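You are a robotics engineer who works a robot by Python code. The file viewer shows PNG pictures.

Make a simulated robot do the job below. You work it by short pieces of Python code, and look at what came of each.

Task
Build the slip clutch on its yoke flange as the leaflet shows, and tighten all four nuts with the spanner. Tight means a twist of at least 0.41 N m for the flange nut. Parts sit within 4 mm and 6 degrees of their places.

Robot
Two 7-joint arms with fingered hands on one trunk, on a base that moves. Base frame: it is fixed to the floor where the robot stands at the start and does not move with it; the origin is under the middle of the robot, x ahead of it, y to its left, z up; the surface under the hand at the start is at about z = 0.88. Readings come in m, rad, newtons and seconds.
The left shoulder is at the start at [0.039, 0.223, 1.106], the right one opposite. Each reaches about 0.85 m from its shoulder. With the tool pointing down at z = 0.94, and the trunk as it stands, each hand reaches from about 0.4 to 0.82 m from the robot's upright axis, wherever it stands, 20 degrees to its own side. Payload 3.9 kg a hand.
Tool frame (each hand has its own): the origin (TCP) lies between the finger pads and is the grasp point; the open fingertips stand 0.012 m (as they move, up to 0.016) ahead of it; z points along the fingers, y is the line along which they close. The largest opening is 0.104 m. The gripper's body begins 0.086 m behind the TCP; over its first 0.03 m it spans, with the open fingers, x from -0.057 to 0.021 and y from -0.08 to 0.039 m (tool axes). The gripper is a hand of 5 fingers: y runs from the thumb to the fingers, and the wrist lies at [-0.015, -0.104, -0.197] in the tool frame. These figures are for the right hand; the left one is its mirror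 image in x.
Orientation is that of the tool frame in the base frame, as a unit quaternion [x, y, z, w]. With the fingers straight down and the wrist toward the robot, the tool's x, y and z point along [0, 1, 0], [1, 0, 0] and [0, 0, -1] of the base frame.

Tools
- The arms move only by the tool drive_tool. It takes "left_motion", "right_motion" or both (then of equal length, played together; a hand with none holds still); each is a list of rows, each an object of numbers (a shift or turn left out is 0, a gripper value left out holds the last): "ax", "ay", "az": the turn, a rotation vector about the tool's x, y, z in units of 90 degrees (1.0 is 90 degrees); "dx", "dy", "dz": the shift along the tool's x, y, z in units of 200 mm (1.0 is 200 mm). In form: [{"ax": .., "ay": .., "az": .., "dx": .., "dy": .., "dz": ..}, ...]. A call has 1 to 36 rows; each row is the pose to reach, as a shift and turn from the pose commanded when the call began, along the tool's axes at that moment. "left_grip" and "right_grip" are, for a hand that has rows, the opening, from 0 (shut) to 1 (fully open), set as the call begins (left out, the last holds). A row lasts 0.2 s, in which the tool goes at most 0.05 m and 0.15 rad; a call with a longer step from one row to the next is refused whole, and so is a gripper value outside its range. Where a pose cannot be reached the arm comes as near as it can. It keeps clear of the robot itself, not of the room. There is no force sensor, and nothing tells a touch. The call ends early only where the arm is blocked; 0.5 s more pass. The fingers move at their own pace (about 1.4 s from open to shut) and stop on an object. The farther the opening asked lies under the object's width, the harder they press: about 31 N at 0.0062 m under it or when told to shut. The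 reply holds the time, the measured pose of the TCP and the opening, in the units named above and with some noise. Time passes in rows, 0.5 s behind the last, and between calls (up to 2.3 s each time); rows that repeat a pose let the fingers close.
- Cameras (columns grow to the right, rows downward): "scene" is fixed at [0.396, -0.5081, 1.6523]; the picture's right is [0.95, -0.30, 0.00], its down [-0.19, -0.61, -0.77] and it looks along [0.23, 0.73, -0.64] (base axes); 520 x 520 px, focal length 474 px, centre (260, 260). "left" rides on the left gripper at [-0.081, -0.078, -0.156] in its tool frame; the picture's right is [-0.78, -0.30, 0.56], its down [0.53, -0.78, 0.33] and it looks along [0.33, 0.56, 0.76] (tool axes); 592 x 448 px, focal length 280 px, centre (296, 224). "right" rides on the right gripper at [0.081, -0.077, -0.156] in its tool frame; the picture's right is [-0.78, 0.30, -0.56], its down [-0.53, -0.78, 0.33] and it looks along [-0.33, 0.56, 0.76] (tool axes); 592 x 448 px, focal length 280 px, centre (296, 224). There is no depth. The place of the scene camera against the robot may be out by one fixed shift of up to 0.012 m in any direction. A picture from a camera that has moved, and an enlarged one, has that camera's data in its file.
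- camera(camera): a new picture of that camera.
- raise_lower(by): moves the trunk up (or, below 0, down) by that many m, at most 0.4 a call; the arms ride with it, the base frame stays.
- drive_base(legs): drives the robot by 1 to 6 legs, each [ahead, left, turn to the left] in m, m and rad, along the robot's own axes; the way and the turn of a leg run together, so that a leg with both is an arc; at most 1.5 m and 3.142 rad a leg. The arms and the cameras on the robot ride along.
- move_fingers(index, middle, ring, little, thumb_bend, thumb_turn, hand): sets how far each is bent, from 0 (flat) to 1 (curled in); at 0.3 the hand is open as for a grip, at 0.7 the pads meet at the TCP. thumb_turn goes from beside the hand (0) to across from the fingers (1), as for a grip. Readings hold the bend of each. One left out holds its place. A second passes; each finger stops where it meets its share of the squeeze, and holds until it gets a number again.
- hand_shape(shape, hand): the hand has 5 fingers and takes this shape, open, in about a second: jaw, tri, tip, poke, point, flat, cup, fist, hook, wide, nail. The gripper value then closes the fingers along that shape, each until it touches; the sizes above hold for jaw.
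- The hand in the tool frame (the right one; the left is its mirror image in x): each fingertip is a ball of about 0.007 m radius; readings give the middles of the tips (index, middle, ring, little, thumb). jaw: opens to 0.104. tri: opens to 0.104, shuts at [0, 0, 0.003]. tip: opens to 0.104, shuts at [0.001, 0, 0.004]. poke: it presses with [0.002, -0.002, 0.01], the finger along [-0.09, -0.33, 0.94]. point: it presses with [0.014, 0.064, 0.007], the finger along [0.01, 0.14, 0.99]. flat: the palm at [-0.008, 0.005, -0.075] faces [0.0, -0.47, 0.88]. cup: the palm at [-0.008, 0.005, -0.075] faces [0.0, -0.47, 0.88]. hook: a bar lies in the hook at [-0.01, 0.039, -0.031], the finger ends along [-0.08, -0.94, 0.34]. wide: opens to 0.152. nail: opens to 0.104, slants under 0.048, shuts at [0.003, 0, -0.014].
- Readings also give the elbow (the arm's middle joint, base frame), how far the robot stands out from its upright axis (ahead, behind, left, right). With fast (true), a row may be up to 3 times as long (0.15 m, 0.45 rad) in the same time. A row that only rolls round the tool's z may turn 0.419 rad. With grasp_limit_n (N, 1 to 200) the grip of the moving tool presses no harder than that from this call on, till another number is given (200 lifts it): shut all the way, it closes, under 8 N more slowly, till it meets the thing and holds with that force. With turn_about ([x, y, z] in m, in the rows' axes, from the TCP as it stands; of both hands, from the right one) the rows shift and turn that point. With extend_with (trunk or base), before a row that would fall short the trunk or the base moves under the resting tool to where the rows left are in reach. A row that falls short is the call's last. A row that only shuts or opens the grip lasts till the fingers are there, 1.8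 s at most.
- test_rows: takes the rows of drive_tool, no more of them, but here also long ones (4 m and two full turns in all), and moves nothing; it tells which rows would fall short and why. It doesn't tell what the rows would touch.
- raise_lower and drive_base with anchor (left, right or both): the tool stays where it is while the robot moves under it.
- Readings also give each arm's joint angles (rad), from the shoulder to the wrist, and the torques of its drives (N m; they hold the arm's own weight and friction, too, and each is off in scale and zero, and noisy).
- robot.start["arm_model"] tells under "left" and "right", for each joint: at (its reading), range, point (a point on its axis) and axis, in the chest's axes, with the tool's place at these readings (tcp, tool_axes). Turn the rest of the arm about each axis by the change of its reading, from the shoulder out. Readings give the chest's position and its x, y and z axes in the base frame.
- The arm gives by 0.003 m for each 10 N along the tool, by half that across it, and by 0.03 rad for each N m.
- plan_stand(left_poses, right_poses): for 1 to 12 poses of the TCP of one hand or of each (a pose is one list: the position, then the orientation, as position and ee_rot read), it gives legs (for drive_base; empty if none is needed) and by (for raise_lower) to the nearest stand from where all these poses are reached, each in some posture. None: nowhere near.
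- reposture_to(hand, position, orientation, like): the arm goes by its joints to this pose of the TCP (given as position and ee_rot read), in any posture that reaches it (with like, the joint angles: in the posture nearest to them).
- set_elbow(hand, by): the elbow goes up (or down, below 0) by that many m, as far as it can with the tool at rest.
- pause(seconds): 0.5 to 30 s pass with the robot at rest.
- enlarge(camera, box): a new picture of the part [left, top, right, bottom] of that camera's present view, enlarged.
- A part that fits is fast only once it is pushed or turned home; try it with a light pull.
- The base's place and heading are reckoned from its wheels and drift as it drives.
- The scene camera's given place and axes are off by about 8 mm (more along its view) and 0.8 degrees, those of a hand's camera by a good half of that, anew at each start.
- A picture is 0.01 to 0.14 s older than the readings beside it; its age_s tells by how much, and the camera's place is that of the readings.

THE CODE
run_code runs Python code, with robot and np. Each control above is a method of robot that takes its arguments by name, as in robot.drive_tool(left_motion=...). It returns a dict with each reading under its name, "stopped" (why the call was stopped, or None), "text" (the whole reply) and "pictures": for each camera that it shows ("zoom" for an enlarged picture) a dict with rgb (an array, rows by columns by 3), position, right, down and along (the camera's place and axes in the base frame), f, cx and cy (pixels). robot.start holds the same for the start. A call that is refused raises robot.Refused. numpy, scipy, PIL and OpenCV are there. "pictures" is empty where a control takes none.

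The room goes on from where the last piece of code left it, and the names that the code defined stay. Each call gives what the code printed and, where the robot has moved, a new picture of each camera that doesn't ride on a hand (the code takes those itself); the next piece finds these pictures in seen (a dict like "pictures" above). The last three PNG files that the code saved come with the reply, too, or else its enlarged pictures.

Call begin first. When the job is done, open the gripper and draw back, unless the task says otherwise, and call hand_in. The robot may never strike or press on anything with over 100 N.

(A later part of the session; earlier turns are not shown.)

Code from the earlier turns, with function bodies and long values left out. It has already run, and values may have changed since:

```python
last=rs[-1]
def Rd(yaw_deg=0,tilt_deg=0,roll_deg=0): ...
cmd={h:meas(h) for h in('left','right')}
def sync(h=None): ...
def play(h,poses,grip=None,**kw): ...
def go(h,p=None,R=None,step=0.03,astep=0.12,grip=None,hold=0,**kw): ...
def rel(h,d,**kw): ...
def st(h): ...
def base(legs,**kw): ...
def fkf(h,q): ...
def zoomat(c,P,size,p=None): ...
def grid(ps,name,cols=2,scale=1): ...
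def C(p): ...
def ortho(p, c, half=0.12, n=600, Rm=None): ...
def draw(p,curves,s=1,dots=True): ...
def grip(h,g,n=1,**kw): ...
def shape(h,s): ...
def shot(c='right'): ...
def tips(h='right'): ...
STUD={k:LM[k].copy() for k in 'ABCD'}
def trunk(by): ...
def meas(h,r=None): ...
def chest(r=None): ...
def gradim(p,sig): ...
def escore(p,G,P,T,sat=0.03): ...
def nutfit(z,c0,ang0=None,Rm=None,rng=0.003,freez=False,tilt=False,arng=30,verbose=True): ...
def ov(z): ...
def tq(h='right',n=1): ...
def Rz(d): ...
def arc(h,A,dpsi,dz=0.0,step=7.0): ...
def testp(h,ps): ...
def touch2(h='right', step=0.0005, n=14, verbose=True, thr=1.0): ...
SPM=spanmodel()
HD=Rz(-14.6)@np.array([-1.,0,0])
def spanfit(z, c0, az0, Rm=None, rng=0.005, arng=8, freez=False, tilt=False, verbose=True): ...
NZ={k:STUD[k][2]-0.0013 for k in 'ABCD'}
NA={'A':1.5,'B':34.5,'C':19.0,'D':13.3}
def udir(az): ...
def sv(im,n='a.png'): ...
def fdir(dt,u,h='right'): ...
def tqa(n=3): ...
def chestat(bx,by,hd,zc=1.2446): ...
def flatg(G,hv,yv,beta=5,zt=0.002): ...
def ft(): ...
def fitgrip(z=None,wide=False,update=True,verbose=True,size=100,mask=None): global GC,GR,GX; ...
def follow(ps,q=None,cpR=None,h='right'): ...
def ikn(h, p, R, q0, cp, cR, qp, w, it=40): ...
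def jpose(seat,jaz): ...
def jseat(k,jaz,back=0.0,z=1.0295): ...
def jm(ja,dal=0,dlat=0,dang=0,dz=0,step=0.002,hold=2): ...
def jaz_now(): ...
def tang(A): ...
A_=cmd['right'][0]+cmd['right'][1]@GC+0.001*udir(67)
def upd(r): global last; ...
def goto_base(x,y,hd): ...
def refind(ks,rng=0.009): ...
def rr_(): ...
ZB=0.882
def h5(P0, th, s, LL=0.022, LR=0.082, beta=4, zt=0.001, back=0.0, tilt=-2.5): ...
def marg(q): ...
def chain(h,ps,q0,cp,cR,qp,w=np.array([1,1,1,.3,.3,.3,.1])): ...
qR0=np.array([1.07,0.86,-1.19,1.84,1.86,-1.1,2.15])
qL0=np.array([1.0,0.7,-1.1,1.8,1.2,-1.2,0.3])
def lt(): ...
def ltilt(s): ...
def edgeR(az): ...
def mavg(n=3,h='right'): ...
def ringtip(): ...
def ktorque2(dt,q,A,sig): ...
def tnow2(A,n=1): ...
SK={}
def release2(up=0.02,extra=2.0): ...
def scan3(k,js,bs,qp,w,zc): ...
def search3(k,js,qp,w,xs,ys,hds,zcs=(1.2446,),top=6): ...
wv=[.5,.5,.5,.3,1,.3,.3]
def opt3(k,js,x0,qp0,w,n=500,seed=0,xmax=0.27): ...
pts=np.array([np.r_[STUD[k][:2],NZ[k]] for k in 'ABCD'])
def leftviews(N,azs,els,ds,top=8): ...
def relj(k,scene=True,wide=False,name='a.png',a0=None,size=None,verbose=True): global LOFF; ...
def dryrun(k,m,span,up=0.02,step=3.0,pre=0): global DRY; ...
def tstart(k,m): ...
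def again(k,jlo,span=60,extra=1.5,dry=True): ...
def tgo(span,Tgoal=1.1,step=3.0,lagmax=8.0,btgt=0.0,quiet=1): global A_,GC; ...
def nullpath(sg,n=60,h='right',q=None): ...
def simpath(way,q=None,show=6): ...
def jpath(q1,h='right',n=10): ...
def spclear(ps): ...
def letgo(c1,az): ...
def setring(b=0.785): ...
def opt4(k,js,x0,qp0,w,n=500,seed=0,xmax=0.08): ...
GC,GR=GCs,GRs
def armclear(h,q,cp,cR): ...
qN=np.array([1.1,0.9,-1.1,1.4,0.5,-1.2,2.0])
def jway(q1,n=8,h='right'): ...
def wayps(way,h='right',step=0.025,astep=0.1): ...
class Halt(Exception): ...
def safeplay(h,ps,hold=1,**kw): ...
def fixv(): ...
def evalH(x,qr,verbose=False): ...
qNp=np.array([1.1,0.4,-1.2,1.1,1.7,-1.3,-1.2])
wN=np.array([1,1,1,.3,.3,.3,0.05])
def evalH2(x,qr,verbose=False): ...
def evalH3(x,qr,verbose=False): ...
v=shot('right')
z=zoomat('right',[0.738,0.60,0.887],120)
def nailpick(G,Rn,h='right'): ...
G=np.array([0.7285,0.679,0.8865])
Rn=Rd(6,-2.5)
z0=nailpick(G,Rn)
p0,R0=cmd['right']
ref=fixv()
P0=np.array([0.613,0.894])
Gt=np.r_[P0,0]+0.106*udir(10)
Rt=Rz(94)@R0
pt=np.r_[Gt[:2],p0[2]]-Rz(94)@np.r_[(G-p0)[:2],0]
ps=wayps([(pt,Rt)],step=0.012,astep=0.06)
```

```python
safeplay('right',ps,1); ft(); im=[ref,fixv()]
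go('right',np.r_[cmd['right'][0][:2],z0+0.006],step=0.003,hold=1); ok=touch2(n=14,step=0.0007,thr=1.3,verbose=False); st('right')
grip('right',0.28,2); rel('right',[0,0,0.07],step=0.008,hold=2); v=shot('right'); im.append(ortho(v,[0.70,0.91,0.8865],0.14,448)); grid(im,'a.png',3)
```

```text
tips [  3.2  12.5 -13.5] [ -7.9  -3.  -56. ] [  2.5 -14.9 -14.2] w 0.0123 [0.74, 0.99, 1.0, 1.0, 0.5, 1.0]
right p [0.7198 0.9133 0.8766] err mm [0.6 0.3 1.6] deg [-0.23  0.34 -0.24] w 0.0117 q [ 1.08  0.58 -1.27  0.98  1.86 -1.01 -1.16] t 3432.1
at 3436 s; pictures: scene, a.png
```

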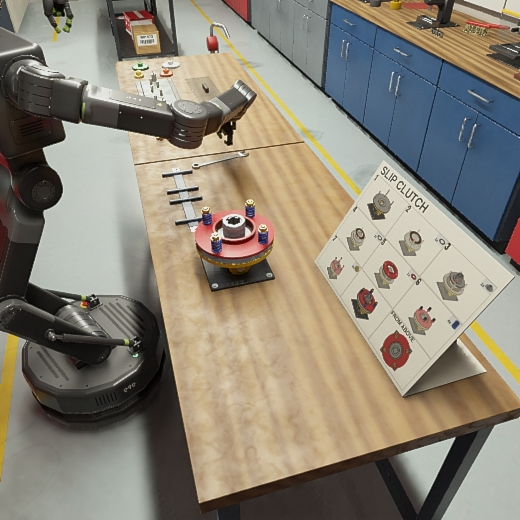

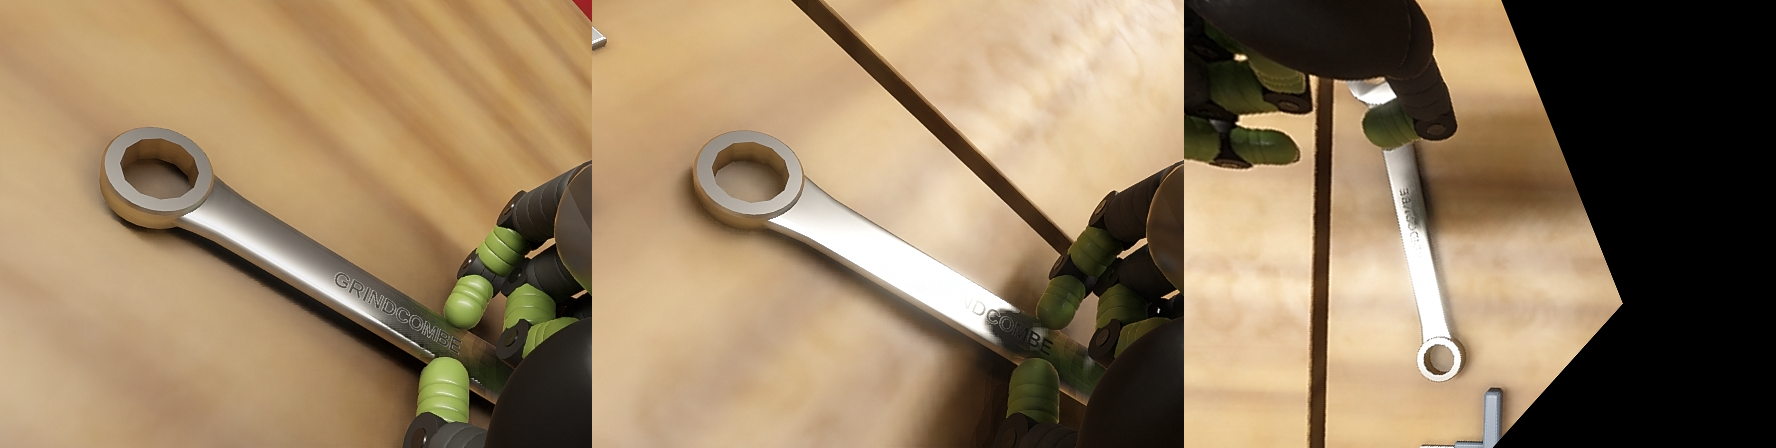

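```python
rel('right',[0,0,0.06],step=0.015); shape('right','tri'); grip('right',0.3,2)
cp,cR=chest(); RR=h5((0.6156,0.8906),30,50)[1][1]; pt=np.array([0.60,1.02,1.12]); Rt=Rz(28)@RR
qq=np.array([1.1,0.4,-1.1,1.3,2.1,-0.9,0.9]); q1,ok=ikn('right',pt,Rt,qq,cp,cR,qq,np.array([1,1,1,.3,.3,.3,.1])); print(q1.round(2),ok)
way=jway(q1,6)[:-1]+[(pt,Rt)]; print([p.round(2) for p,R in way])
if min(p[2] for p,R in way)<0.99: raise Halt('low')
safeplay('right',wayps(way)); st('right'); print(last['right_elbow'])
q=np.array(last['right_joint angles']); zc=chest()[0][2]
for f in (0,0.5,1): cp2,cR2=chestat(0.129+0.018*f,0.827-0.059*f,25.8-30.4*f,zc); print(f,(cp2+cR2@fkf('right',q)[0]).round(3),round(armclear('right',q,cp2,cR2),3))
```

```text
[ 1.08  0.63 -1.05  1.33  2.24 -1.08  0.95] True
[array([0.69, 0.93, 1.02]), array([0.66, 0.95, 1.03]), array([0.64, 0.97, 1.05]), array([0.62, 0.99, 1.07]), array([0.61, 1.01, 1.1 ]), array([0.6 , 1.02, 1.12])]
right p [0.5994 1.0207 1.1205] err mm [-0.6  0.7  0.5] deg [ 0.02  0.2  -0.23] w 0.0298 q [ 1.23  0.68 -1.31  1.34  2.46 -0.98  0.84] t 3445.8
[0.5471, 0.568, 1.1795]
0 [0.598 1.014 1.122] 0.14
0.5 [0.64  0.855 1.122] 0.1
1 [0.646 0.692 1.122] 0.082
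at 3446 s; pictures: scene
```

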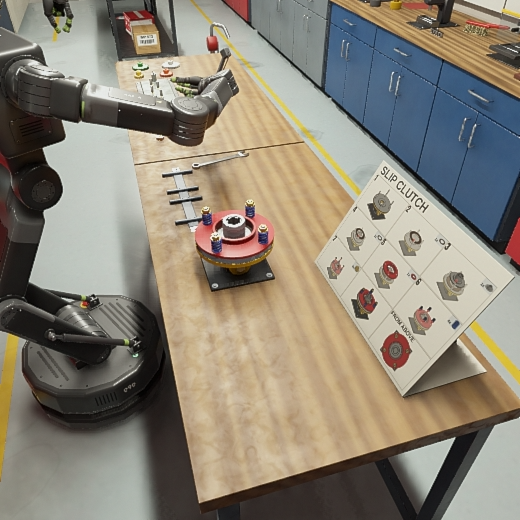

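```python
lg=goto_base(0.147,0.768,-4.6); print(lg); base(lg); st('right')
safeplay('right',wayps([((0.66,0.77,1.10),RR)],step=0.02)); cp,cR=chest(); print(cp,'clear',round(armclear('right',np.array(last['right_joint angles']),cp,cR),3))
dz=1.175-cp[2]; print(dz)
for i in range(2):
    upd(robot.raise_lower(by=float(dz/2),anchor='right')); sync(); cp,cR=chest(); st('right'); cl=armclear('right',np.array(last['right_joint angles']),cp,cR); print(cp.round(3),'clear',round(cl,3))
    if cl<0.035: break
st('left')
```

```text
[[-0.00994253556797582, -0.06127549254375305, 0.0], [0, 0, -0.5302851455917392]]
base [ 0.1473  0.7713 -0.08  ]
right p [0.6483 0.6979 1.1207] err mm [0. 0. 0.] deg [0. 0. 0.] w 0.0298 q [ 1.23  0.68 -1.31  1.34  2.46 -0.98  0.84] t 3448.4
[0.1243 0.7763 1.2639] clear 0.073
-0.08889999999999998
right p [0.6613 0.7695 1.0997] err mm [0. 0. 0.] deg [0. 0. 0.] w 0.0298 q [ 1.32  0.52 -1.34  1.28  2.44 -0.94  0.92] t 3451.4
[0.127 0.777 1.217] clear 0.062
right p [0.6621 0.7701 1.102 ] err mm [0. 0. 0.] deg [0. 0. 0.] w 0.0298 q [ 1.4   0.54 -1.32  1.34  2.42 -0.94  1.02] t 3452.8
[0.133 0.776 1.178] clear 0.048
left p [0.4727 1.0258 1.1746] err mm [0. 0. 0.] deg [0. 0. 0.] w 0.0098 q [ 1.51  1.18 -0.5   2.38  1.65 -2.01  1.07] t 3452.8
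at 3453 s; pictures: scene
```

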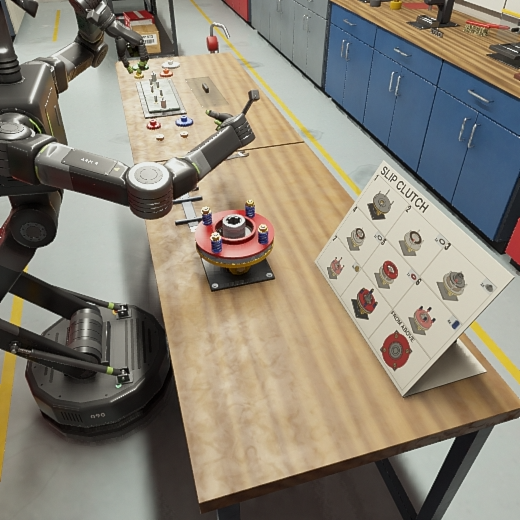

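```python
cp,cR=chest(); print(last['right_elbow']); P0=np.array([0.6156,0.8906])
ps=wayps([(h5(P0,30,50,back=0.07)[1][0]+[0,0,0.03],RR),h5(P0,30,50,back=0.06)[1],h5(P0,30,50)[1]],step=0.015); Q=follow(ps)
print([(round(armclear('right',q,cp,cR),3),round(marg(q),2),ok) for q,ok in Q[::2]],Q[-1][0].round(2),testp('right',ps))
shape('left','nail'); grip('left',0.30,2)
ps=wayps([((0.60,1.0,1.10),Rd(-45,-2.5)),((0.745,0.945,0.97),Rd(-79,-1.5))],'left',step=0.025); Q=follow(ps,h='left'); print(Q[-1][0].round(2))
safeplay('left',ps,2); st('left'); v=shot('left'); sv(np.hstack([ortho(v,[0.72,0.91,0.8865],0.14,448),np.array(v['rgb'])]),'a.png')
```

```text
[0.421, 0.3669, 1.1226]
[(np.float64(0.043), np.float64(0.44), True), (np.float64(0.033), np.float64(0.45), True), (np.float64(0.028), np.float64(0.46), True), (np.float64(0.028), np.float64(0.46), True), (np.float64(0.035), np.float64(0.47), True), (np.float64(0.041), np.float64(0.44), True), (np.float64(0.045), np.float64(0.42), True), (np.float64(0.052), np.float64(0.47), True), (np.float64(0.06), np.float64(0.5), True)] [ 1.22  0.13 -1.4   1.02  2.35 -0.77  0.85] every row is in reach
[ 1.19  0.6  -0.75  1.14  1.55 -1.51 -0.93]
left p [0.7428 0.9432 0.9723] err mm [-2.2 -1.8  2.3] deg [0.09 0.27 0.02] w 0.0322 q [ 1.21  0.63 -0.8   1.17  1.58 -1.48 -0.9 ] t 3460.7
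at 3461 s; pictures: scene, a.png
```

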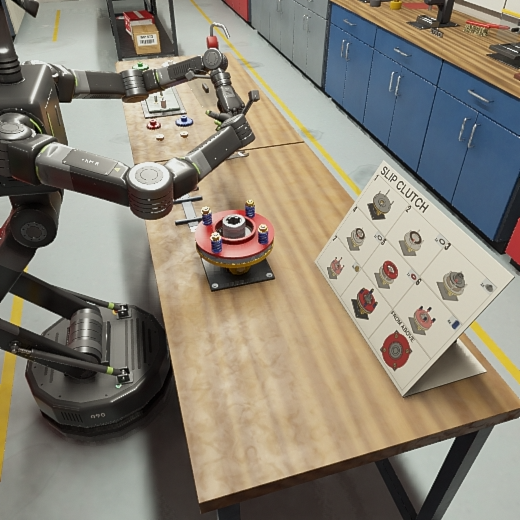

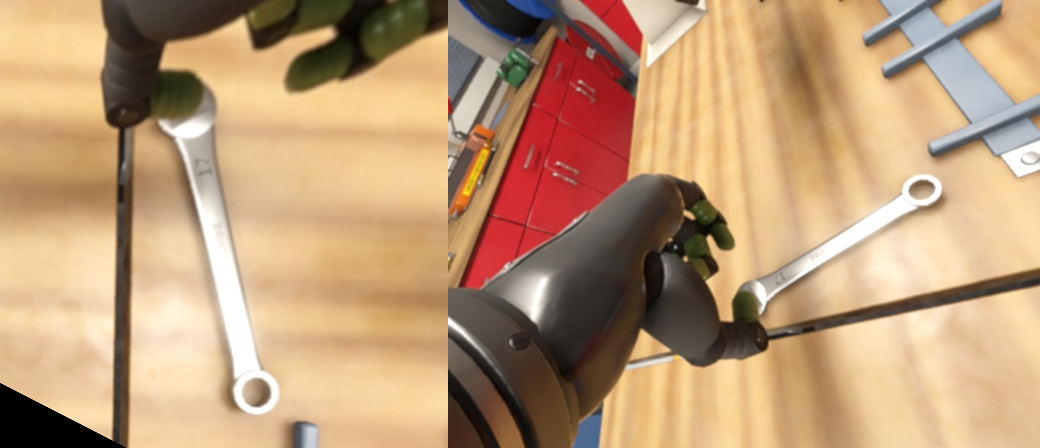

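```python
th=13.2; G=np.array([0.765,0.9272,0.8865]); RLn=Rd(th-90,-1.5)
z0L=nailpick(G,RLn,'left'); lt(); v=shot('left'); sv(np.hstack([ortho(v,[0.70,0.91,0.888],0.14,448),np.array(v['rgb'])]),'b.png')
```

```text
left p [0.7674 0.9254 0.8722] err mm [-0.8 -1.3  2.2] deg [-0.12  0.04  0.01] w 0.0321 q [ 1.1   0.51 -0.82  0.97  1.51 -1.32 -1.04] t 3472.6
[[-2.7, 14.1, -13.1], [-3.3, -17.0, -13.7]] 0.0149
L tips [ -2.7  14.1 -13.1] [ -3.3 -17.  -13.7] w 0.0149
at 3477 s; pictures: scene, a.png, b.png
```

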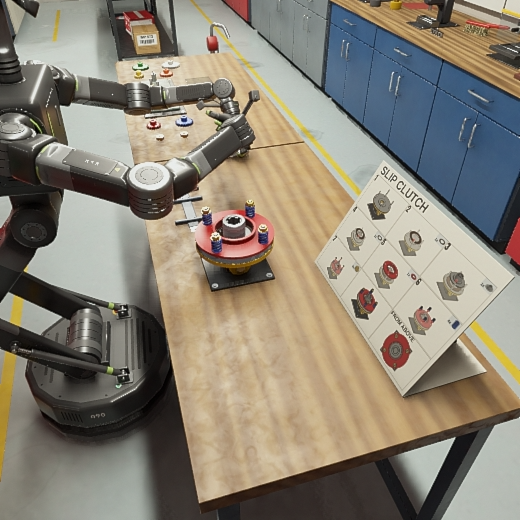

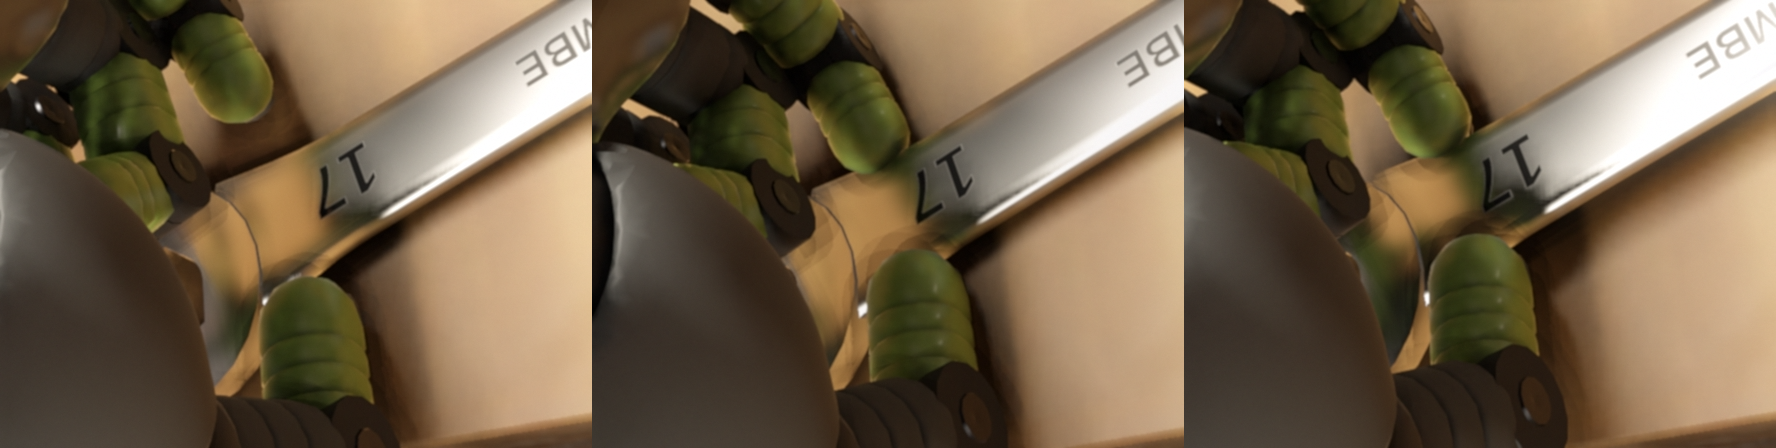

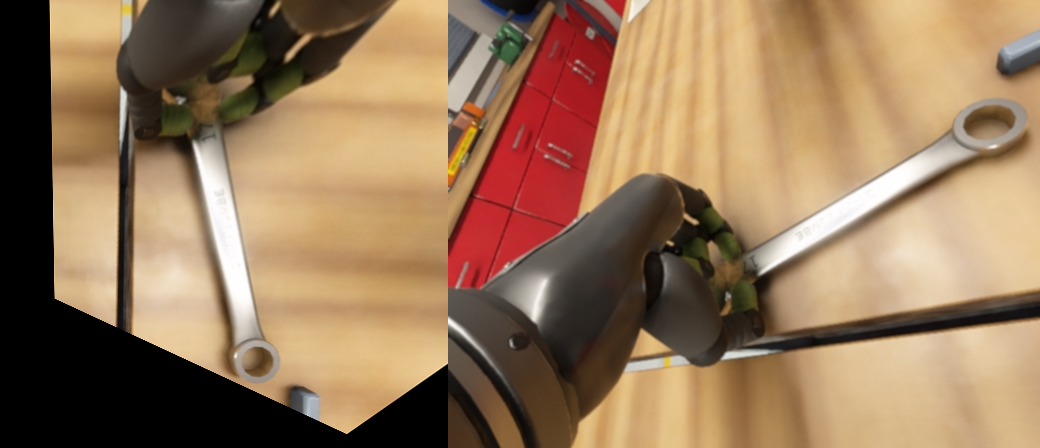

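```python
P0=np.array([0.615,0.892]); TH=31.; pL0,RL0=cmd['left']; eL=np.r_[(mavg(2,'left')-pL0)[:2],0]; rc=np.r_[P0,0]-eL
sw=[(rc+Rz(d)@(pL0-rc),Rz(d)@RL0) for d in np.linspace(0,TH-th,7)[1:]]; pLs,RLs=sw[-1]
piv=np.r_[P0,ZB]-0.0135*udir(TH)-eL; ax=udir(TH-90)
ps=sw+[ltilt(s) for s in np.arange(2,46.1,2)]; print(testp('left',ps),ps[-1][0])
safeplay('left',ps[:18],0); lt(); safeplay('left',ps[18:],1); lt(); st('left')
pl,Rl=meas('left'); T=tips('left'); pin=(T[0]+T[4])/2+0.004*Rl[:,2]; ringc=np.r_[P0,ZB]-0.0135*udir(TH)
hv=pin-ringc; print(pin,np.degrees(np.arcsin(hv[2]/np.linalg.norm(hv))),np.degrees(np.arctan2(hv[1],hv[0])),np.linalg.norm(hv))
hv=hv/np.linalg.norm(hv); lat_=np.cross([0,0,1.],hv); lat_/=np.linalg.norm(lat_); nn=np.cross(hv,lat_)
e1=ringc+0.0035*nn; hv=(pin-e1)/np.linalg.norm(pin-e1); nn=np.cross(hv,lat_); line=np.linspace(e1,pin,12); mid=(pin+e1)/2
Gm=pin-0.055*hv; pG,RG=flatg(Gm,hv,-nn,beta=5,zt=0.001)
grid([draw(z,[line]) for z in (zoomat('left',mid,300),zoomat('right',mid,220))],'a.png',2)
cp,cR=chest()
for w0 in ([0,0,0.03],[0.0,0.02,0.06],[0.01,0.03,0.03]):
    ps=wayps([(pG-0.06*RG[:,2]+w0,RG),(pG-0.04*RG[:,2],RG),(pG,RG)],step=0.015); Q=follow(ps); print(w0,[round(float(armclear('right',q,cp,cR)),3) for q,ok in Q[::2]])
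```

```text
every row is in reach [0.7073 0.9458 1.0032]
L tips [ -2.7  14.1 -13.1] [ -3.3 -17.  -13.7] w 0.0138
L tips [ -2.7  14.1 -13.1] [ -3.3 -17.  -13.7] w 0.0138
left p [0.7061 0.9437 1.003 ] err mm [-1.2 -2.1 -0.2] deg [-0.21  0.12  0.19] w 0.0138 q [ 1.    0.89 -0.9   2.11  0.6  -1.2  -0.18] t 3484.3
[0.6977 0.9406 1.0074] 48.88839947356555 30.513427345813174 0.16640126876661396
[0, 0, 0.03] [0.041, 0.031, 0.025, 0.026, 0.033, 0.041, 0.047, 0.055]
[0.0, 0.02, 0.06] [0.043, 0.037, 0.036, 0.038, 0.045, 0.049, 0.046, 0.051, 0.057]
[0.01, 0.03, 0.03] [0.042, 0.035, 0.031, 0.033, 0.04, 0.054, 0.057, 0.047, 0.055]
at 3484 s; pictures: scene, a.png
```

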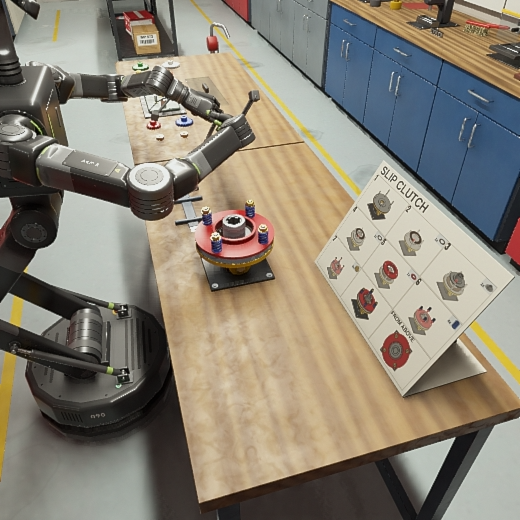

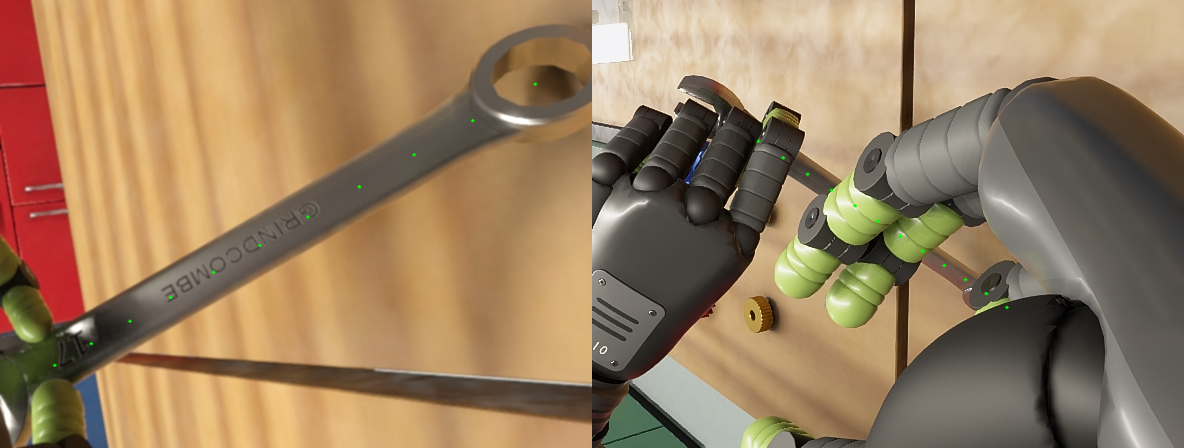

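```python
ps=wayps([(pG-0.11*RG[:,2]+[-0.02,0,0.04],RG),(pG-0.075*RG[:,2],RG),(pG,RG)],step=0.015); print([p.round(3) for p,R in ps[::3]])
q=np.array(last['right_joint angles'])
for sg in (1,-1):
    for q_,e in nullpath(sg,n=9)[1::2]:
        Q=follow(ps,q_); print(sg,q_.round(2),e.round(3),'min clear',round(min(armclear('right',q2,cp,cR) for q2,ok in Q),3),'margin',round(min(marg(q2) for q2,ok in Q),2))
```

```text
[array([0.666, 0.776, 1.091]), array([0.677, 0.794, 1.056]), array([0.689, 0.811, 1.022]), array([0.697, 0.831, 0.99 ]), array([0.7  , 0.854, 0.962]), array([0.68 , 0.894, 0.965])]
1 [ 1.47  0.56 -1.42  1.35  2.52 -0.91  0.98] [0.43  0.369 1.135] min clear 0.019 margin 0.35
1 [ 1.53  0.56 -1.52  1.35  2.62 -0.88  0.92] [0.43  0.368 1.15 ] min clear 0.023 margin 0.25
1 [ 1.59  0.56 -1.61  1.35  2.72 -0.86  0.86] [0.431 0.367 1.164] min clear 0.027 margin 0.15
1 [ 1.64  0.56 -1.7   1.35  2.82 -0.84  0.8 ] [0.432 0.368 1.178] min clear 0.033 margin 0.04
-1 [ 1.36  0.53 -1.23  1.35  2.33 -0.98  1.08] [0.428 0.375 1.106] min clear 0.012 margin 0.4
-1 [ 1.3   0.51 -1.13  1.35  2.24 -1.02  1.12] [0.427 0.381 1.09 ] min clear 0.009 margin 0.4
-1 [ 1.25  0.49 -1.03  1.35  2.15 -1.07  1.16] [0.427 0.388 1.075] min clear 0.008 margin 0.4
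-1 [ 1.19  0.45 -0.93  1.35  2.06 -1.12  1.2 ] [0.426 0.396 1.061] min clear 0.007 margin 0.4
at 3484 s; pictures: none, as the robot has not moved
```

```python
def handpts(h,p,R):
    sx=1 if h=='right' else -1
    P=[(x*sx,y,z) for x in (0.024,-0.058) for y,z in ((0.04,-0.02),(0.05,-0.05),(0.04,-0.09),(-0.052,-0.09),(0,-0.12))]+[(0.018*sx,0.03,0.012),(0.008*sx,-0.03,0.012),(0.012*sx,-0.045,-0.03),(0.02*sx,-0.055,-0.06),(0.081*sx,-0.077,-0.156),(0.095*sx,-0.077,-0.14)]
    if h=='left': P=[(x,y,z) for x,y,z in P if z<0]+[(-0.012,0.02,-0.007),(-0.012,0.045,-0.02),(-0.012,0.05,-0.05),(-0.01,-0.02,-0.007)]
    return p+np.array(P)@R.T
LP_=handpts('left',*meas('left'))
def sep(ps): return min(np.linalg.norm(handpts('right',p,R)[:,None]-LP_[None],axis=2).min() for p,R in ps)
print('final separation',round(sep([(pG,RG)]),3)); qe=nullpath(1,n=9)[3][0]; o=[]
for la in (-0.04,-0.055,-0.07):
    for al_ in (-0.015,0,0.015):
        for no in (0.0,0.04,0.08):
            w1=Gm+la*lat_+al_*hv+no*nn; ps=wayps([(w1,RG),(pG-0.035*RG[:,2],RG)],step=0.015); Q=follow(ps,qe)
            o.append((min(armclear('right',q2,cp,cR) for q2,ok in Q),sep(ps),min(marg(q2) for q2,ok in Q),la,al_,no))
o.sort(key=lambda t:-min(t[0],t[1]))
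for t in o[:8]: print(np.round(t,3))
```

```text
final separation 0.027
[ 0.028  0.026  0.249 -0.07   0.     0.   ]
[ 0.025  0.026  0.253 -0.055 -0.015  0.08 ]
[ 0.025  0.027  0.25  -0.055 -0.015  0.   ]
[ 0.029  0.024  0.253 -0.04  -0.015  0.08 ]
[ 0.026  0.023  0.25  -0.07   0.     0.04 ]
[ 0.03   0.022  0.249 -0.055  0.     0.   ]
[ 0.022  0.034  0.249 -0.07  -0.015  0.   ]
[ 0.022  0.025  0.252 -0.07  -0.015  0.08 ]
at 3484 s; pictures: none, as the robot has not moved
```

```python
upd(robot.set_elbow(hand='right',by=0.025)); st('right')
ps=wayps([(Gm-0.07*lat_,RG),(pG-0.03*RG[:,2],RG)],step=0.012); Q=follow(ps); print([round(float(armclear('right',q,cp,cR)),3) for q,ok in Q[::2]])
safeplay('right',ps,2); st('right'); lt(); e=mavg(2)-cmd['right'][0]
zr0=zoomat('right',Gm,200); zr0=draw(zr0,[line])
safeplay('right',wayps([(pG-0.8*e,RG)],step=0.005),3); st('right'); ft()
T=tips('right'); print('tips rel centre line (along, lat, normal) mm',((T[[0,1,4]]-Gm)@np.column_stack([hv,lat_,nn])*1000).round(1))
grid([zr0]+[draw(z,[line,T[[0,1,4]]]) for z in (zoomat('left',Gm,200),zoomat('right',Gm,160))],'a.png',3)
```

```text
right p [0.6615 0.7699 1.1005] err mm [-0.6 -0.2 -1.5] deg [ 0.02  0.08 -0.06] w 0.0298 q [ 1.52  0.56 -1.49  1.35  2.59 -0.89  0.93] t 3485.0
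[0.056, 0.045, 0.036, 0.03, 0.026, 0.028, 0.037, 0.043, 0.046]
right p [0.6809 0.8933 0.9636] err mm [ 1.  -1.  -1.1] deg [ 0.03 -0.18  0.38] w 0.0298 q [ 1.25  0.16 -1.43  0.97  2.44 -0.83  0.8 ] t 3489.4
L tips [ -2.7  15.  -12.8] [ -2.9 -15.9 -15. ] w 0.0145
right p [0.6655 0.9214 0.967 ] err mm [ 0.  -0.2 -0.4] deg [ 0.03 -0.18  0.38] w 0.0298 q [ 1.25  0.14 -1.45  1.03  2.4  -0.76  0.87] t 3492.6
tips [ 9.  21.8  3.8] [-8.9 23.4  3.6] [  0.  -24.2   3.5] w 0.0298 [0.58, 0.58, 0.95, 0.96, 0.58, 1.0]
tips rel centre line (along, lat, normal) mm [[  9.3   2.9 -21.2]
 [ -8.6   4.2 -22.9]
 [  0.1   3.2  24.7]]
at 3493 s; pictures: scene, a.png
```

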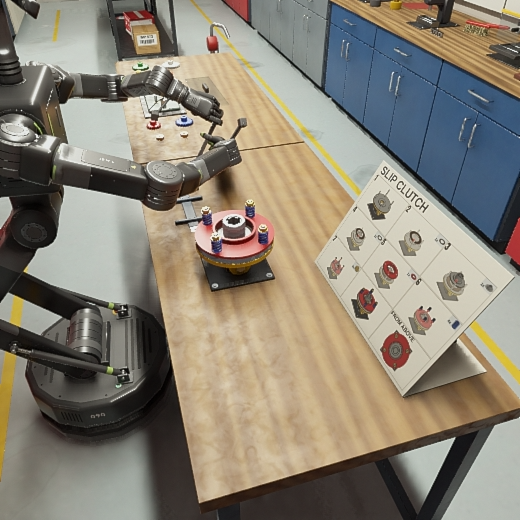

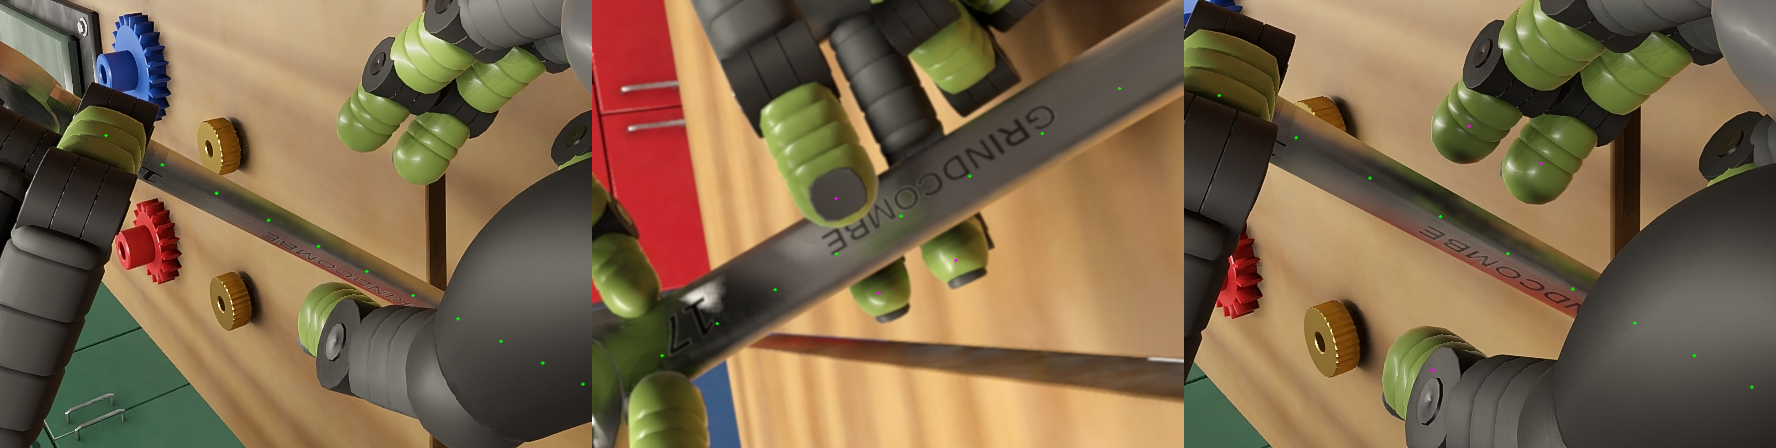

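```python
grip('right',0.12,2,grasp_limit_n=7); ft(); grip('right',0.0,3,grasp_limit_n=7); ft(); grip('right',0.0,3,grasp_limit_n=11); ft(); lt()
ims=[zoomat('left',Gm,200)['rgb'],zoomat('right',Gm,160)['rgb']]
Tt=np.array(last['right_fingertips'])*1000; gap=(Tt[0,1]+Tt[1,1])/2-Tt[4,1]; print('gap',gap)
if not 13<gap<19: grid(ims,'a.png',2); raise Halt('odd grip')
grip('left',0.33,3); lt(); ft()
pl,Rl=cmd['left']; safeplay('left',wayps([(pl-0.05*Rl[:,2]+0.01*Rl[:,0],Rl)],'left',step=0.008),0); ft()
safeplay('left',wayps([((0.58,1.06,1.15),Rd(-50,20))],'left',step=0.025),0)
GX=np.array([84.,0,0,3,2.]); z=fitgrip(wide=True); grid(ims+[ov(z)],'a.png',3)
```

```text
tips [ 8.8 13.6  4.7] [-8.8 13.1  3.6] [ -0.2 -14.4   3.2] w 0.0123 [0.65, 0.65, 0.95, 0.96, 0.65, 1.0]
tips [8.5 8.  3.8] [-7.7  8.7  4.5] [ 0.2 -8.1  3.2] w 0.0027 [0.7, 0.69, 1.0, 1.0, 0.69, 1.0]
tips [8.5 8.  3.8] [-8.9  7.9  4.5] [-0.6 -6.7  1.9] w 0.0009 [0.69, 0.69, 1.0, 1.0, 0.7, 1.0]
L tips [ -2.7  15.  -12.8] [ -2.  -16.4 -14.9] w 0.0144
gap 14.65
L tips [ -2.4  23.9 -13.7] [ -2.3 -24.9 -14.2] w 0.0348
tips [8.5 8.  3.8] [-8.9  7.9  4.5] [-0.6 -6.7  1.9] w 0.0005 [0.69, 0.69, 1.0, 1.0, 0.7, 1.0]
tips [7.7 8.4 4.3] [-8.9  7.9  4.5] [-0.6 -6.7  1.9] w 0.0006 [0.69, 0.69, 1.0, 1.0, 0.7, 1.0]
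grip L,depth,pitch,beta,roll [88.   1.  -0.3  3.6  4.1] seat [87.9 -3.5  6.3] score 0.67
at 3503 s; pictures: scene, a.png
```

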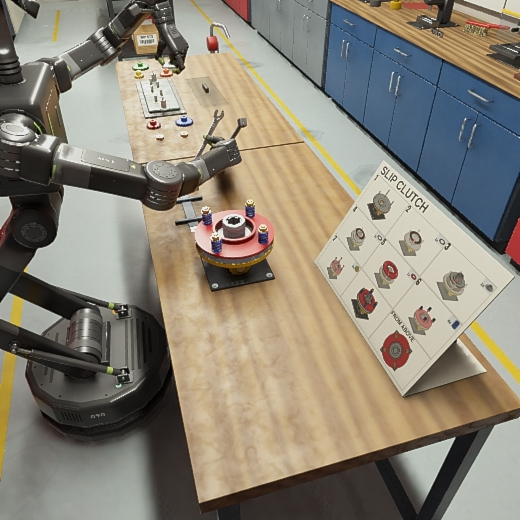

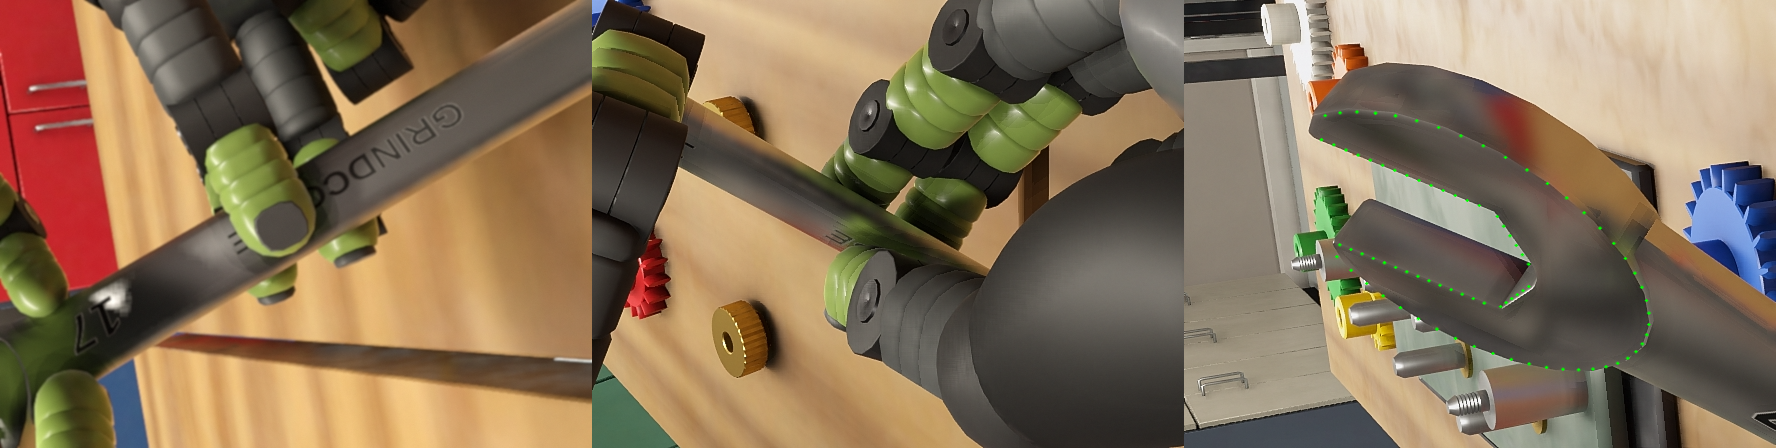

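```python
rel('right',[0,0,0.012],step=0.003,hold=1); setring(0.785)
b=np.array(last['robot x, y, heading']); hd=np.degrees(b[2])
shape('left','tri'); grip('left',0.1,1)
safeplay('left',wayps([(np.r_[b[:2],0]+Rz(hd)@[0.33,0.29,1.15],Rd(hd))],'left')); st('left')
print(last['chest position'],last['trunk travel left (down, up)']); trunk(0.08); st('right'); rr_(); z=fitgrip(wide=True); cp,cR=chest(); print('clear',armclear('right',np.array(last['right_joint angles']),cp,cR))
ps=wayps([((0.68,0.80,1.07),edgeR(75))],step=0.015,astep=0.06); Q=follow(ps); print(testp('right',ps),Q[-1][0].round(2),round(min(armclear('right',q,cp,cR) for q,ok in Q),3),min((p+R@(GC+GR@(0.2*HD)))[2] for p,R in ps).round(3))
```

```text
calls 10 [0.69, 0.69, 0.79, 1.0, 0.7, 1.0] [[8.0, 8.0, 4.0], [-9.0, 8.0, 4.0], [-25.0, -10.0, -18.0], [-1.0, -6.0, 4.0]]
grip L,depth,pitch,beta,roll [85.9  1.8  0.8  1.8  4.1] seat [85.8 -5.2  4.3] score 0.58
left p [0.4983 1.0328 1.1518] err mm [-1.2 -1.3  1.8] deg [0.01 0.16 0.05] w 0.0096 q [ 1.72  1.33 -0.9   2.37  1.6  -1.77  1.  ] t 3518.8
[0.1288, 0.7711, 1.176] [-0.29, 0.102]
[0.1194, 0.7734, 1.2553] [-0.37, 0.022]
right p [0.6648 0.9213 1.0572] err mm [0. 0. 0.] deg [0. 0. 0.] w 0.0027 q [ 0.96 -0.01 -0.81  0.98  1.7  -1.08  1.05] t 3520.5
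[0.69, 0.69, 0.79, 1.0, 0.7, 1.0] [[8.0, 8.0, 4.0], [-9.0, 8.0, 4.0], [-25.0, -10.0, -18.0], [-1.0, -6.0, 4.0]]
grip L,depth,pitch,beta,roll [87.4  0.  -0.3  5.5  4.8] seat [87.  -3.5  8.2] score 0.67
clear 0.1159436545282333
every row is in reach [ 1.48  0.13 -1.46  1.57  0.74 -1.57  1.61] 0.097 0.978
at 3520 s; pictures: scene, 6098_zoom.png, 6105_zoom.png
```

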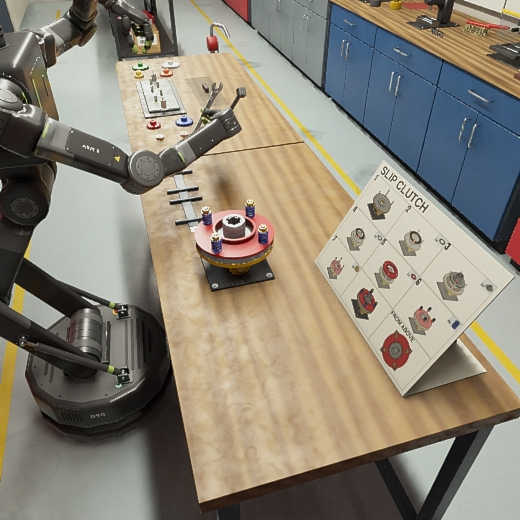

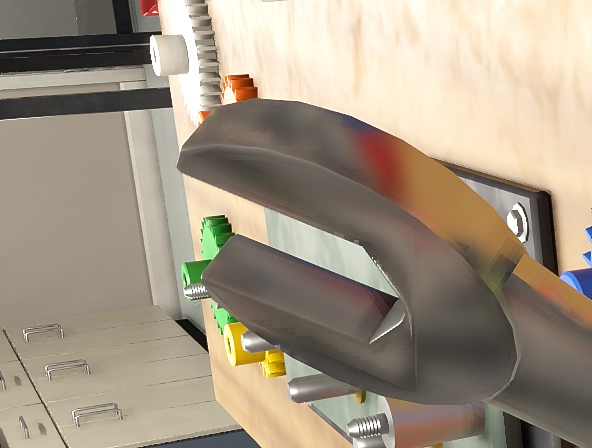

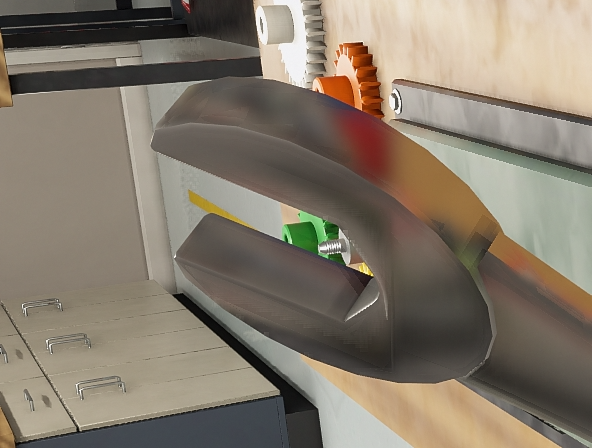

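```python
ps=wayps([((0.70,0.78,1.05),edgeR(95))],step=0.015,astep=0.06); safeplay('right',ps,1); st('right'); rr_(); fitgrip(wide=True)
lg=goto_base(0.06,0.935,34); print(lg)
r=base([[0,0,lg[1][2]/2]],anchor='right'); st('right')
lg=goto_base(0.06,0.935,34); r=base([lg[0]],anchor='right'); st('right')
lg=goto_base(0.06,0.935,34); r=base([lg[1]],anchor='right'); st('right'); rr_(); z=fitgrip(wide=True); sv(ov(z)); print(last['chest position'],last['trunk travel left (down, up)'])
```

```text
right p [0.6995 0.7796 1.0513] err mm [-0.5 -0.4  1.3] deg [ 0.02 -0.19 -0.02] w 0.0027 q [ 1.34  0.26 -1.33  1.58  0.74 -1.31  1.16] t 3526.2
[0.69, 0.69, 0.79, 1.0, 0.7, 1.0] [[8.0, 8.0, 4.0], [-9.0, 8.0, 4.0], [-25.0, -10.0, -18.0], [-1.0, -6.0, 4.0]]
grip L,depth,pitch,beta,roll [84.7 -1.6 -0.6  6.   4.2] seat [84.3 -3.2  7. ] score 0.68
[[-0.10019451306420558, 0.1560922148982029, 0.0], [0, 0, 0.673411945678072]]
base [0.1481 0.7684 0.25  ]
right p [0.6984 0.7729 1.0503] err mm [0. 0. 0.] deg [0. 0. 0.] w 0.0027 q [ 1.28  0.69 -1.26  1.9   0.71 -1.45  1.34] t 3529.3
base [0.0574 0.9371 0.247 ]
right p [0.6993 0.7743 1.0507] err mm [0. 0. 0.] deg [0. 0. 0.] w 0.0027 q [ 1.24  1.02 -1.18  1.67  0.95 -1.11  0.9 ] t 3533.9
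base [0.0576 0.9362 0.585 ]
right p [0.6974 0.7712 1.0494] err mm [0. 0. 0.] deg [0. 0. 0.] w 0.0027 q [ 1.06  1.62 -1.14  1.96  1.   -0.96  1.09] t 3537.3
[0.69, 0.69, 0.79, 1.0, 0.7, 1.0] [[8.0, 8.0, 4.0], [-9.0, 8.0, 4.0], [-25.0, -10.0, -18.0], [-1.0, -6.0, 4.0]]
grip L,depth,pitch,beta,roll [84.9 -2.2 -0.1  5.1  4.1] seat [84.5 -3.9  5.2] score 0.66
[0.0342, 0.9192, 1.2527] [-0.367, 0.025]
at 3537 s; pictures: scene, a.png
```

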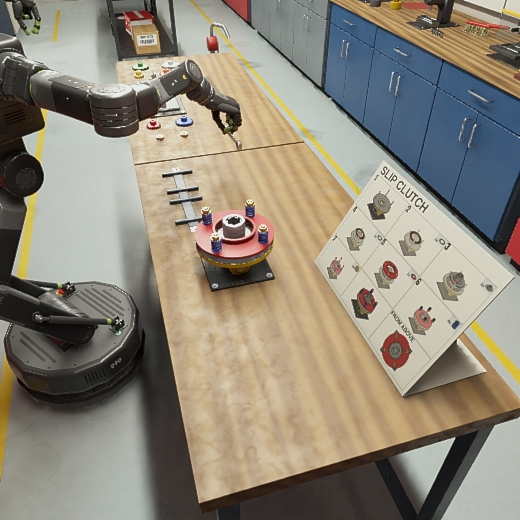

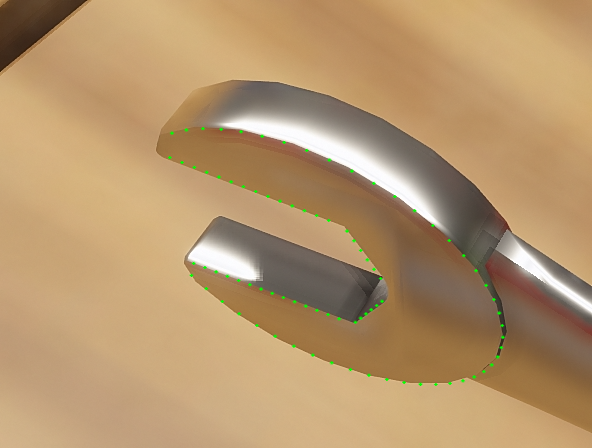

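```python
_fitgrip=fitgrip
def fitgrip(z=None,wide=False,update=True,verbose=True,size=100,mask=None):
    global GX,GC,GR
    old=(GX.copy(),GC.copy(),GR.copy()); z=_fitgrip(z,wide,True,verbose,size,mask); p,R=meas('right'); cam_=C(z); px=cam_['f']/0.185/1000
    sc=escore(cam_,gradim(z,max(0.8,0.14*px)),z['ov'],SPM[1]@(R@GR).T); z['score']=sc
    if sc<0.38 or abs(GX[3])>12 or abs(GX[2])>11 or not 72<GX[0]<95:
        bad=GX.copy(); GX,GC,GR=old; sv(ov(z),'c.png'); raise Halt(f'grip fit doubtful: score {sc:.2f} {bad.round(1)}')
    if not update: GX,GC,GR=old
    return z
def release3(up=0.025,extra=1.0):
    k=SK['k']; e=mavg(3)-cmd['right'][0]-SK['e0']; phi,tv,L=tang(A_); back=max(0,np.degrees(-(e@tv)/L))+extra
    ps=arc('right',A_,back,step=1.5); n=len(ps); ps=[(p,Rz(-SK['lag']*(i+1)/n)@R) for i,(p,R) in enumerate(ps)]
    play('right',ps+[ps[-1]]); SK['lag']=0; print('back',round(back,1),'err',((mavg(2)-cmd['right'][0]-SK['e0'])*1000).round(1))
    fitgrip(); ja=jaz_now(); ja=ja+(NA[k]-ja+30)%60-30; SK['ja']=ja; pullout(up)
def pullout(up=0.025):
    k=SK['k']; ja=SK['ja']; t0=tqa(2); SK.setdefault('out',0.)
    while SK['out']<13:
        jm(ja,dal=-1.6,step=0.002,hold=1); SK['out']+=1.6; dt=tq()-t0; F=-fdir(dt,udir(ja))[0]; Fl=fdir(dt,udir(ja+90))[0]; print(f"out {SK['out']:.1f} pull {F:.1f} side {Fl:.1f}",end=' | ')
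        if F>4.0: print(); jm(ja,dal=1.6,step=0.002,hold=1); SK['out']-=1.6; m=relj(k); raise Halt('jaw sticks')
    print(); m=relj(k,name='b.png')
    if m[0]<8: raise Halt('jaw did not come off')
    jm(ja,dal=-16,step=0.003,hold=1); rr_()
    z=zoomat('right',np.r_[STUD[k][:2],NZ[k]]-0.014*udir(ja),125); fitgrip(z,wide=True); o1=z['ov']; c,a,_=nutfit(z,np.r_[STUD[k][:2],NZ[k]],NA[k],rng=0.005,arng=7.5); NA[k]=a%60
    sv(draw(z,[o1,z['ov']]),'a.png')
    if up: rel('right',[0,0,up],step=0.005,hold=1)
trunk(0.011); cp,cR=chest(); qp=np.array([0.75,1.85,-1.3,1.85,0.55,-0.85,-1.28]); fitgrip(wide=True)
pb,Rb_=jpose(jseat('B',245,0.05,1.085),245); q1,ok=ikn('right',pb,Rb_,qp,cp,cR,qp,np.array(wv)); print(q1.round(2),ok)
way=jway(q1)[:-1]+[(pb,Rb_)]; ps=wayps(way,step=0.015,astep=0.06); print([p.round(2) for p,R in way],spclear(ps),min(min((p+R@(GC+GR@(s*HD)))[2] for s in (-0.02,0.2)) for p,R in ps))
```

```text
[0.0349, 0.9192, 1.2674] [-0.378, 0.014]
grip L,depth,pitch,beta,roll [85.7 -1.3  0.1  5.9  4.5] seat [85.3 -4.1  7.2] score 0.7
[ 0.9   1.65 -1.15  1.77  0.7  -1.36 -1.42] True
[array([0.7 , 0.73, 1.05]), array([0.71, 0.69, 1.04]), array([0.71, 0.66, 1.04]), array([0.72, 0.62, 1.05]), array([0.72, 0.59, 1.05]), array([0.72, 0.56, 1.06]), array([0.73, 0.54, 1.07]), array([0.73, 0.52, 1.08])] 0.036 0.9717329201020282
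at 3538 s; pictures: scene, 6120_zoom.png
```

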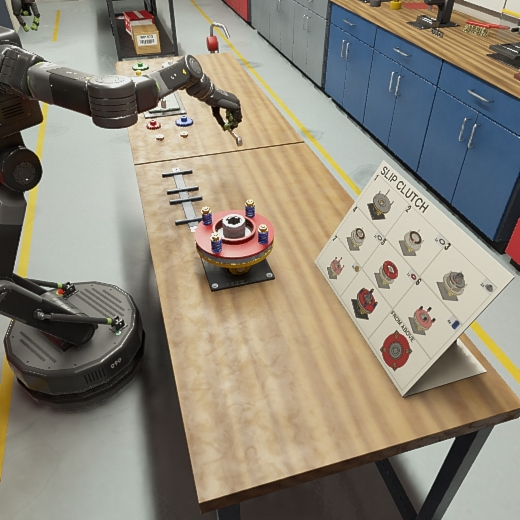

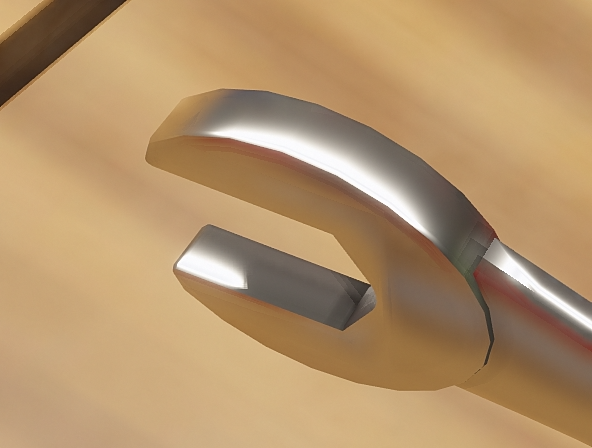

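```python
way2=[(p+[0,0.02,0.02],R) for p,R in way[:-1]]+[way[-1]]; ps=wayps(way2,step=0.015,astep=0.06); print(spclear(ps))
safeplay('right',ps,2); st('right'); rr_(); fitgrip(wide=True)
v=shot('right'); sv(draw(v,[pts],s=1.5),'b.png')
d=refind(['B'],0.016); print(d)
```

```text
0.053
right p [0.7342 0.5218 1.0786] err mm [ 0.3  3.7 -2.3] deg [ 0.18  0.13 -0.1 ] w 0.0026 q [ 0.68  1.65 -0.94  1.76  0.71 -1.36 -1.41] t 3549.5
[0.69, 0.69, 0.79, 1.0, 0.7, 1.0] [[8.0, 8.0, 4.0], [-9.0, 8.0, 4.0], [-25.0, -10.0, -18.0], [-1.0, -6.0, 4.0]]
grip L,depth,pitch,beta,roll [88.   1.4  0.3  7.8  6.8] seat [87.2 -4.5 13. ] score 0.7
nut [0.656  0.4074 1.0293] ang 47.4 score 0.53 axis [0. 0. 1.]
B [-1.2 -0.2  0. ]
[0.0012 0.0002 0.    ]
at 3550 s; pictures: scene, b.png, a.png
```

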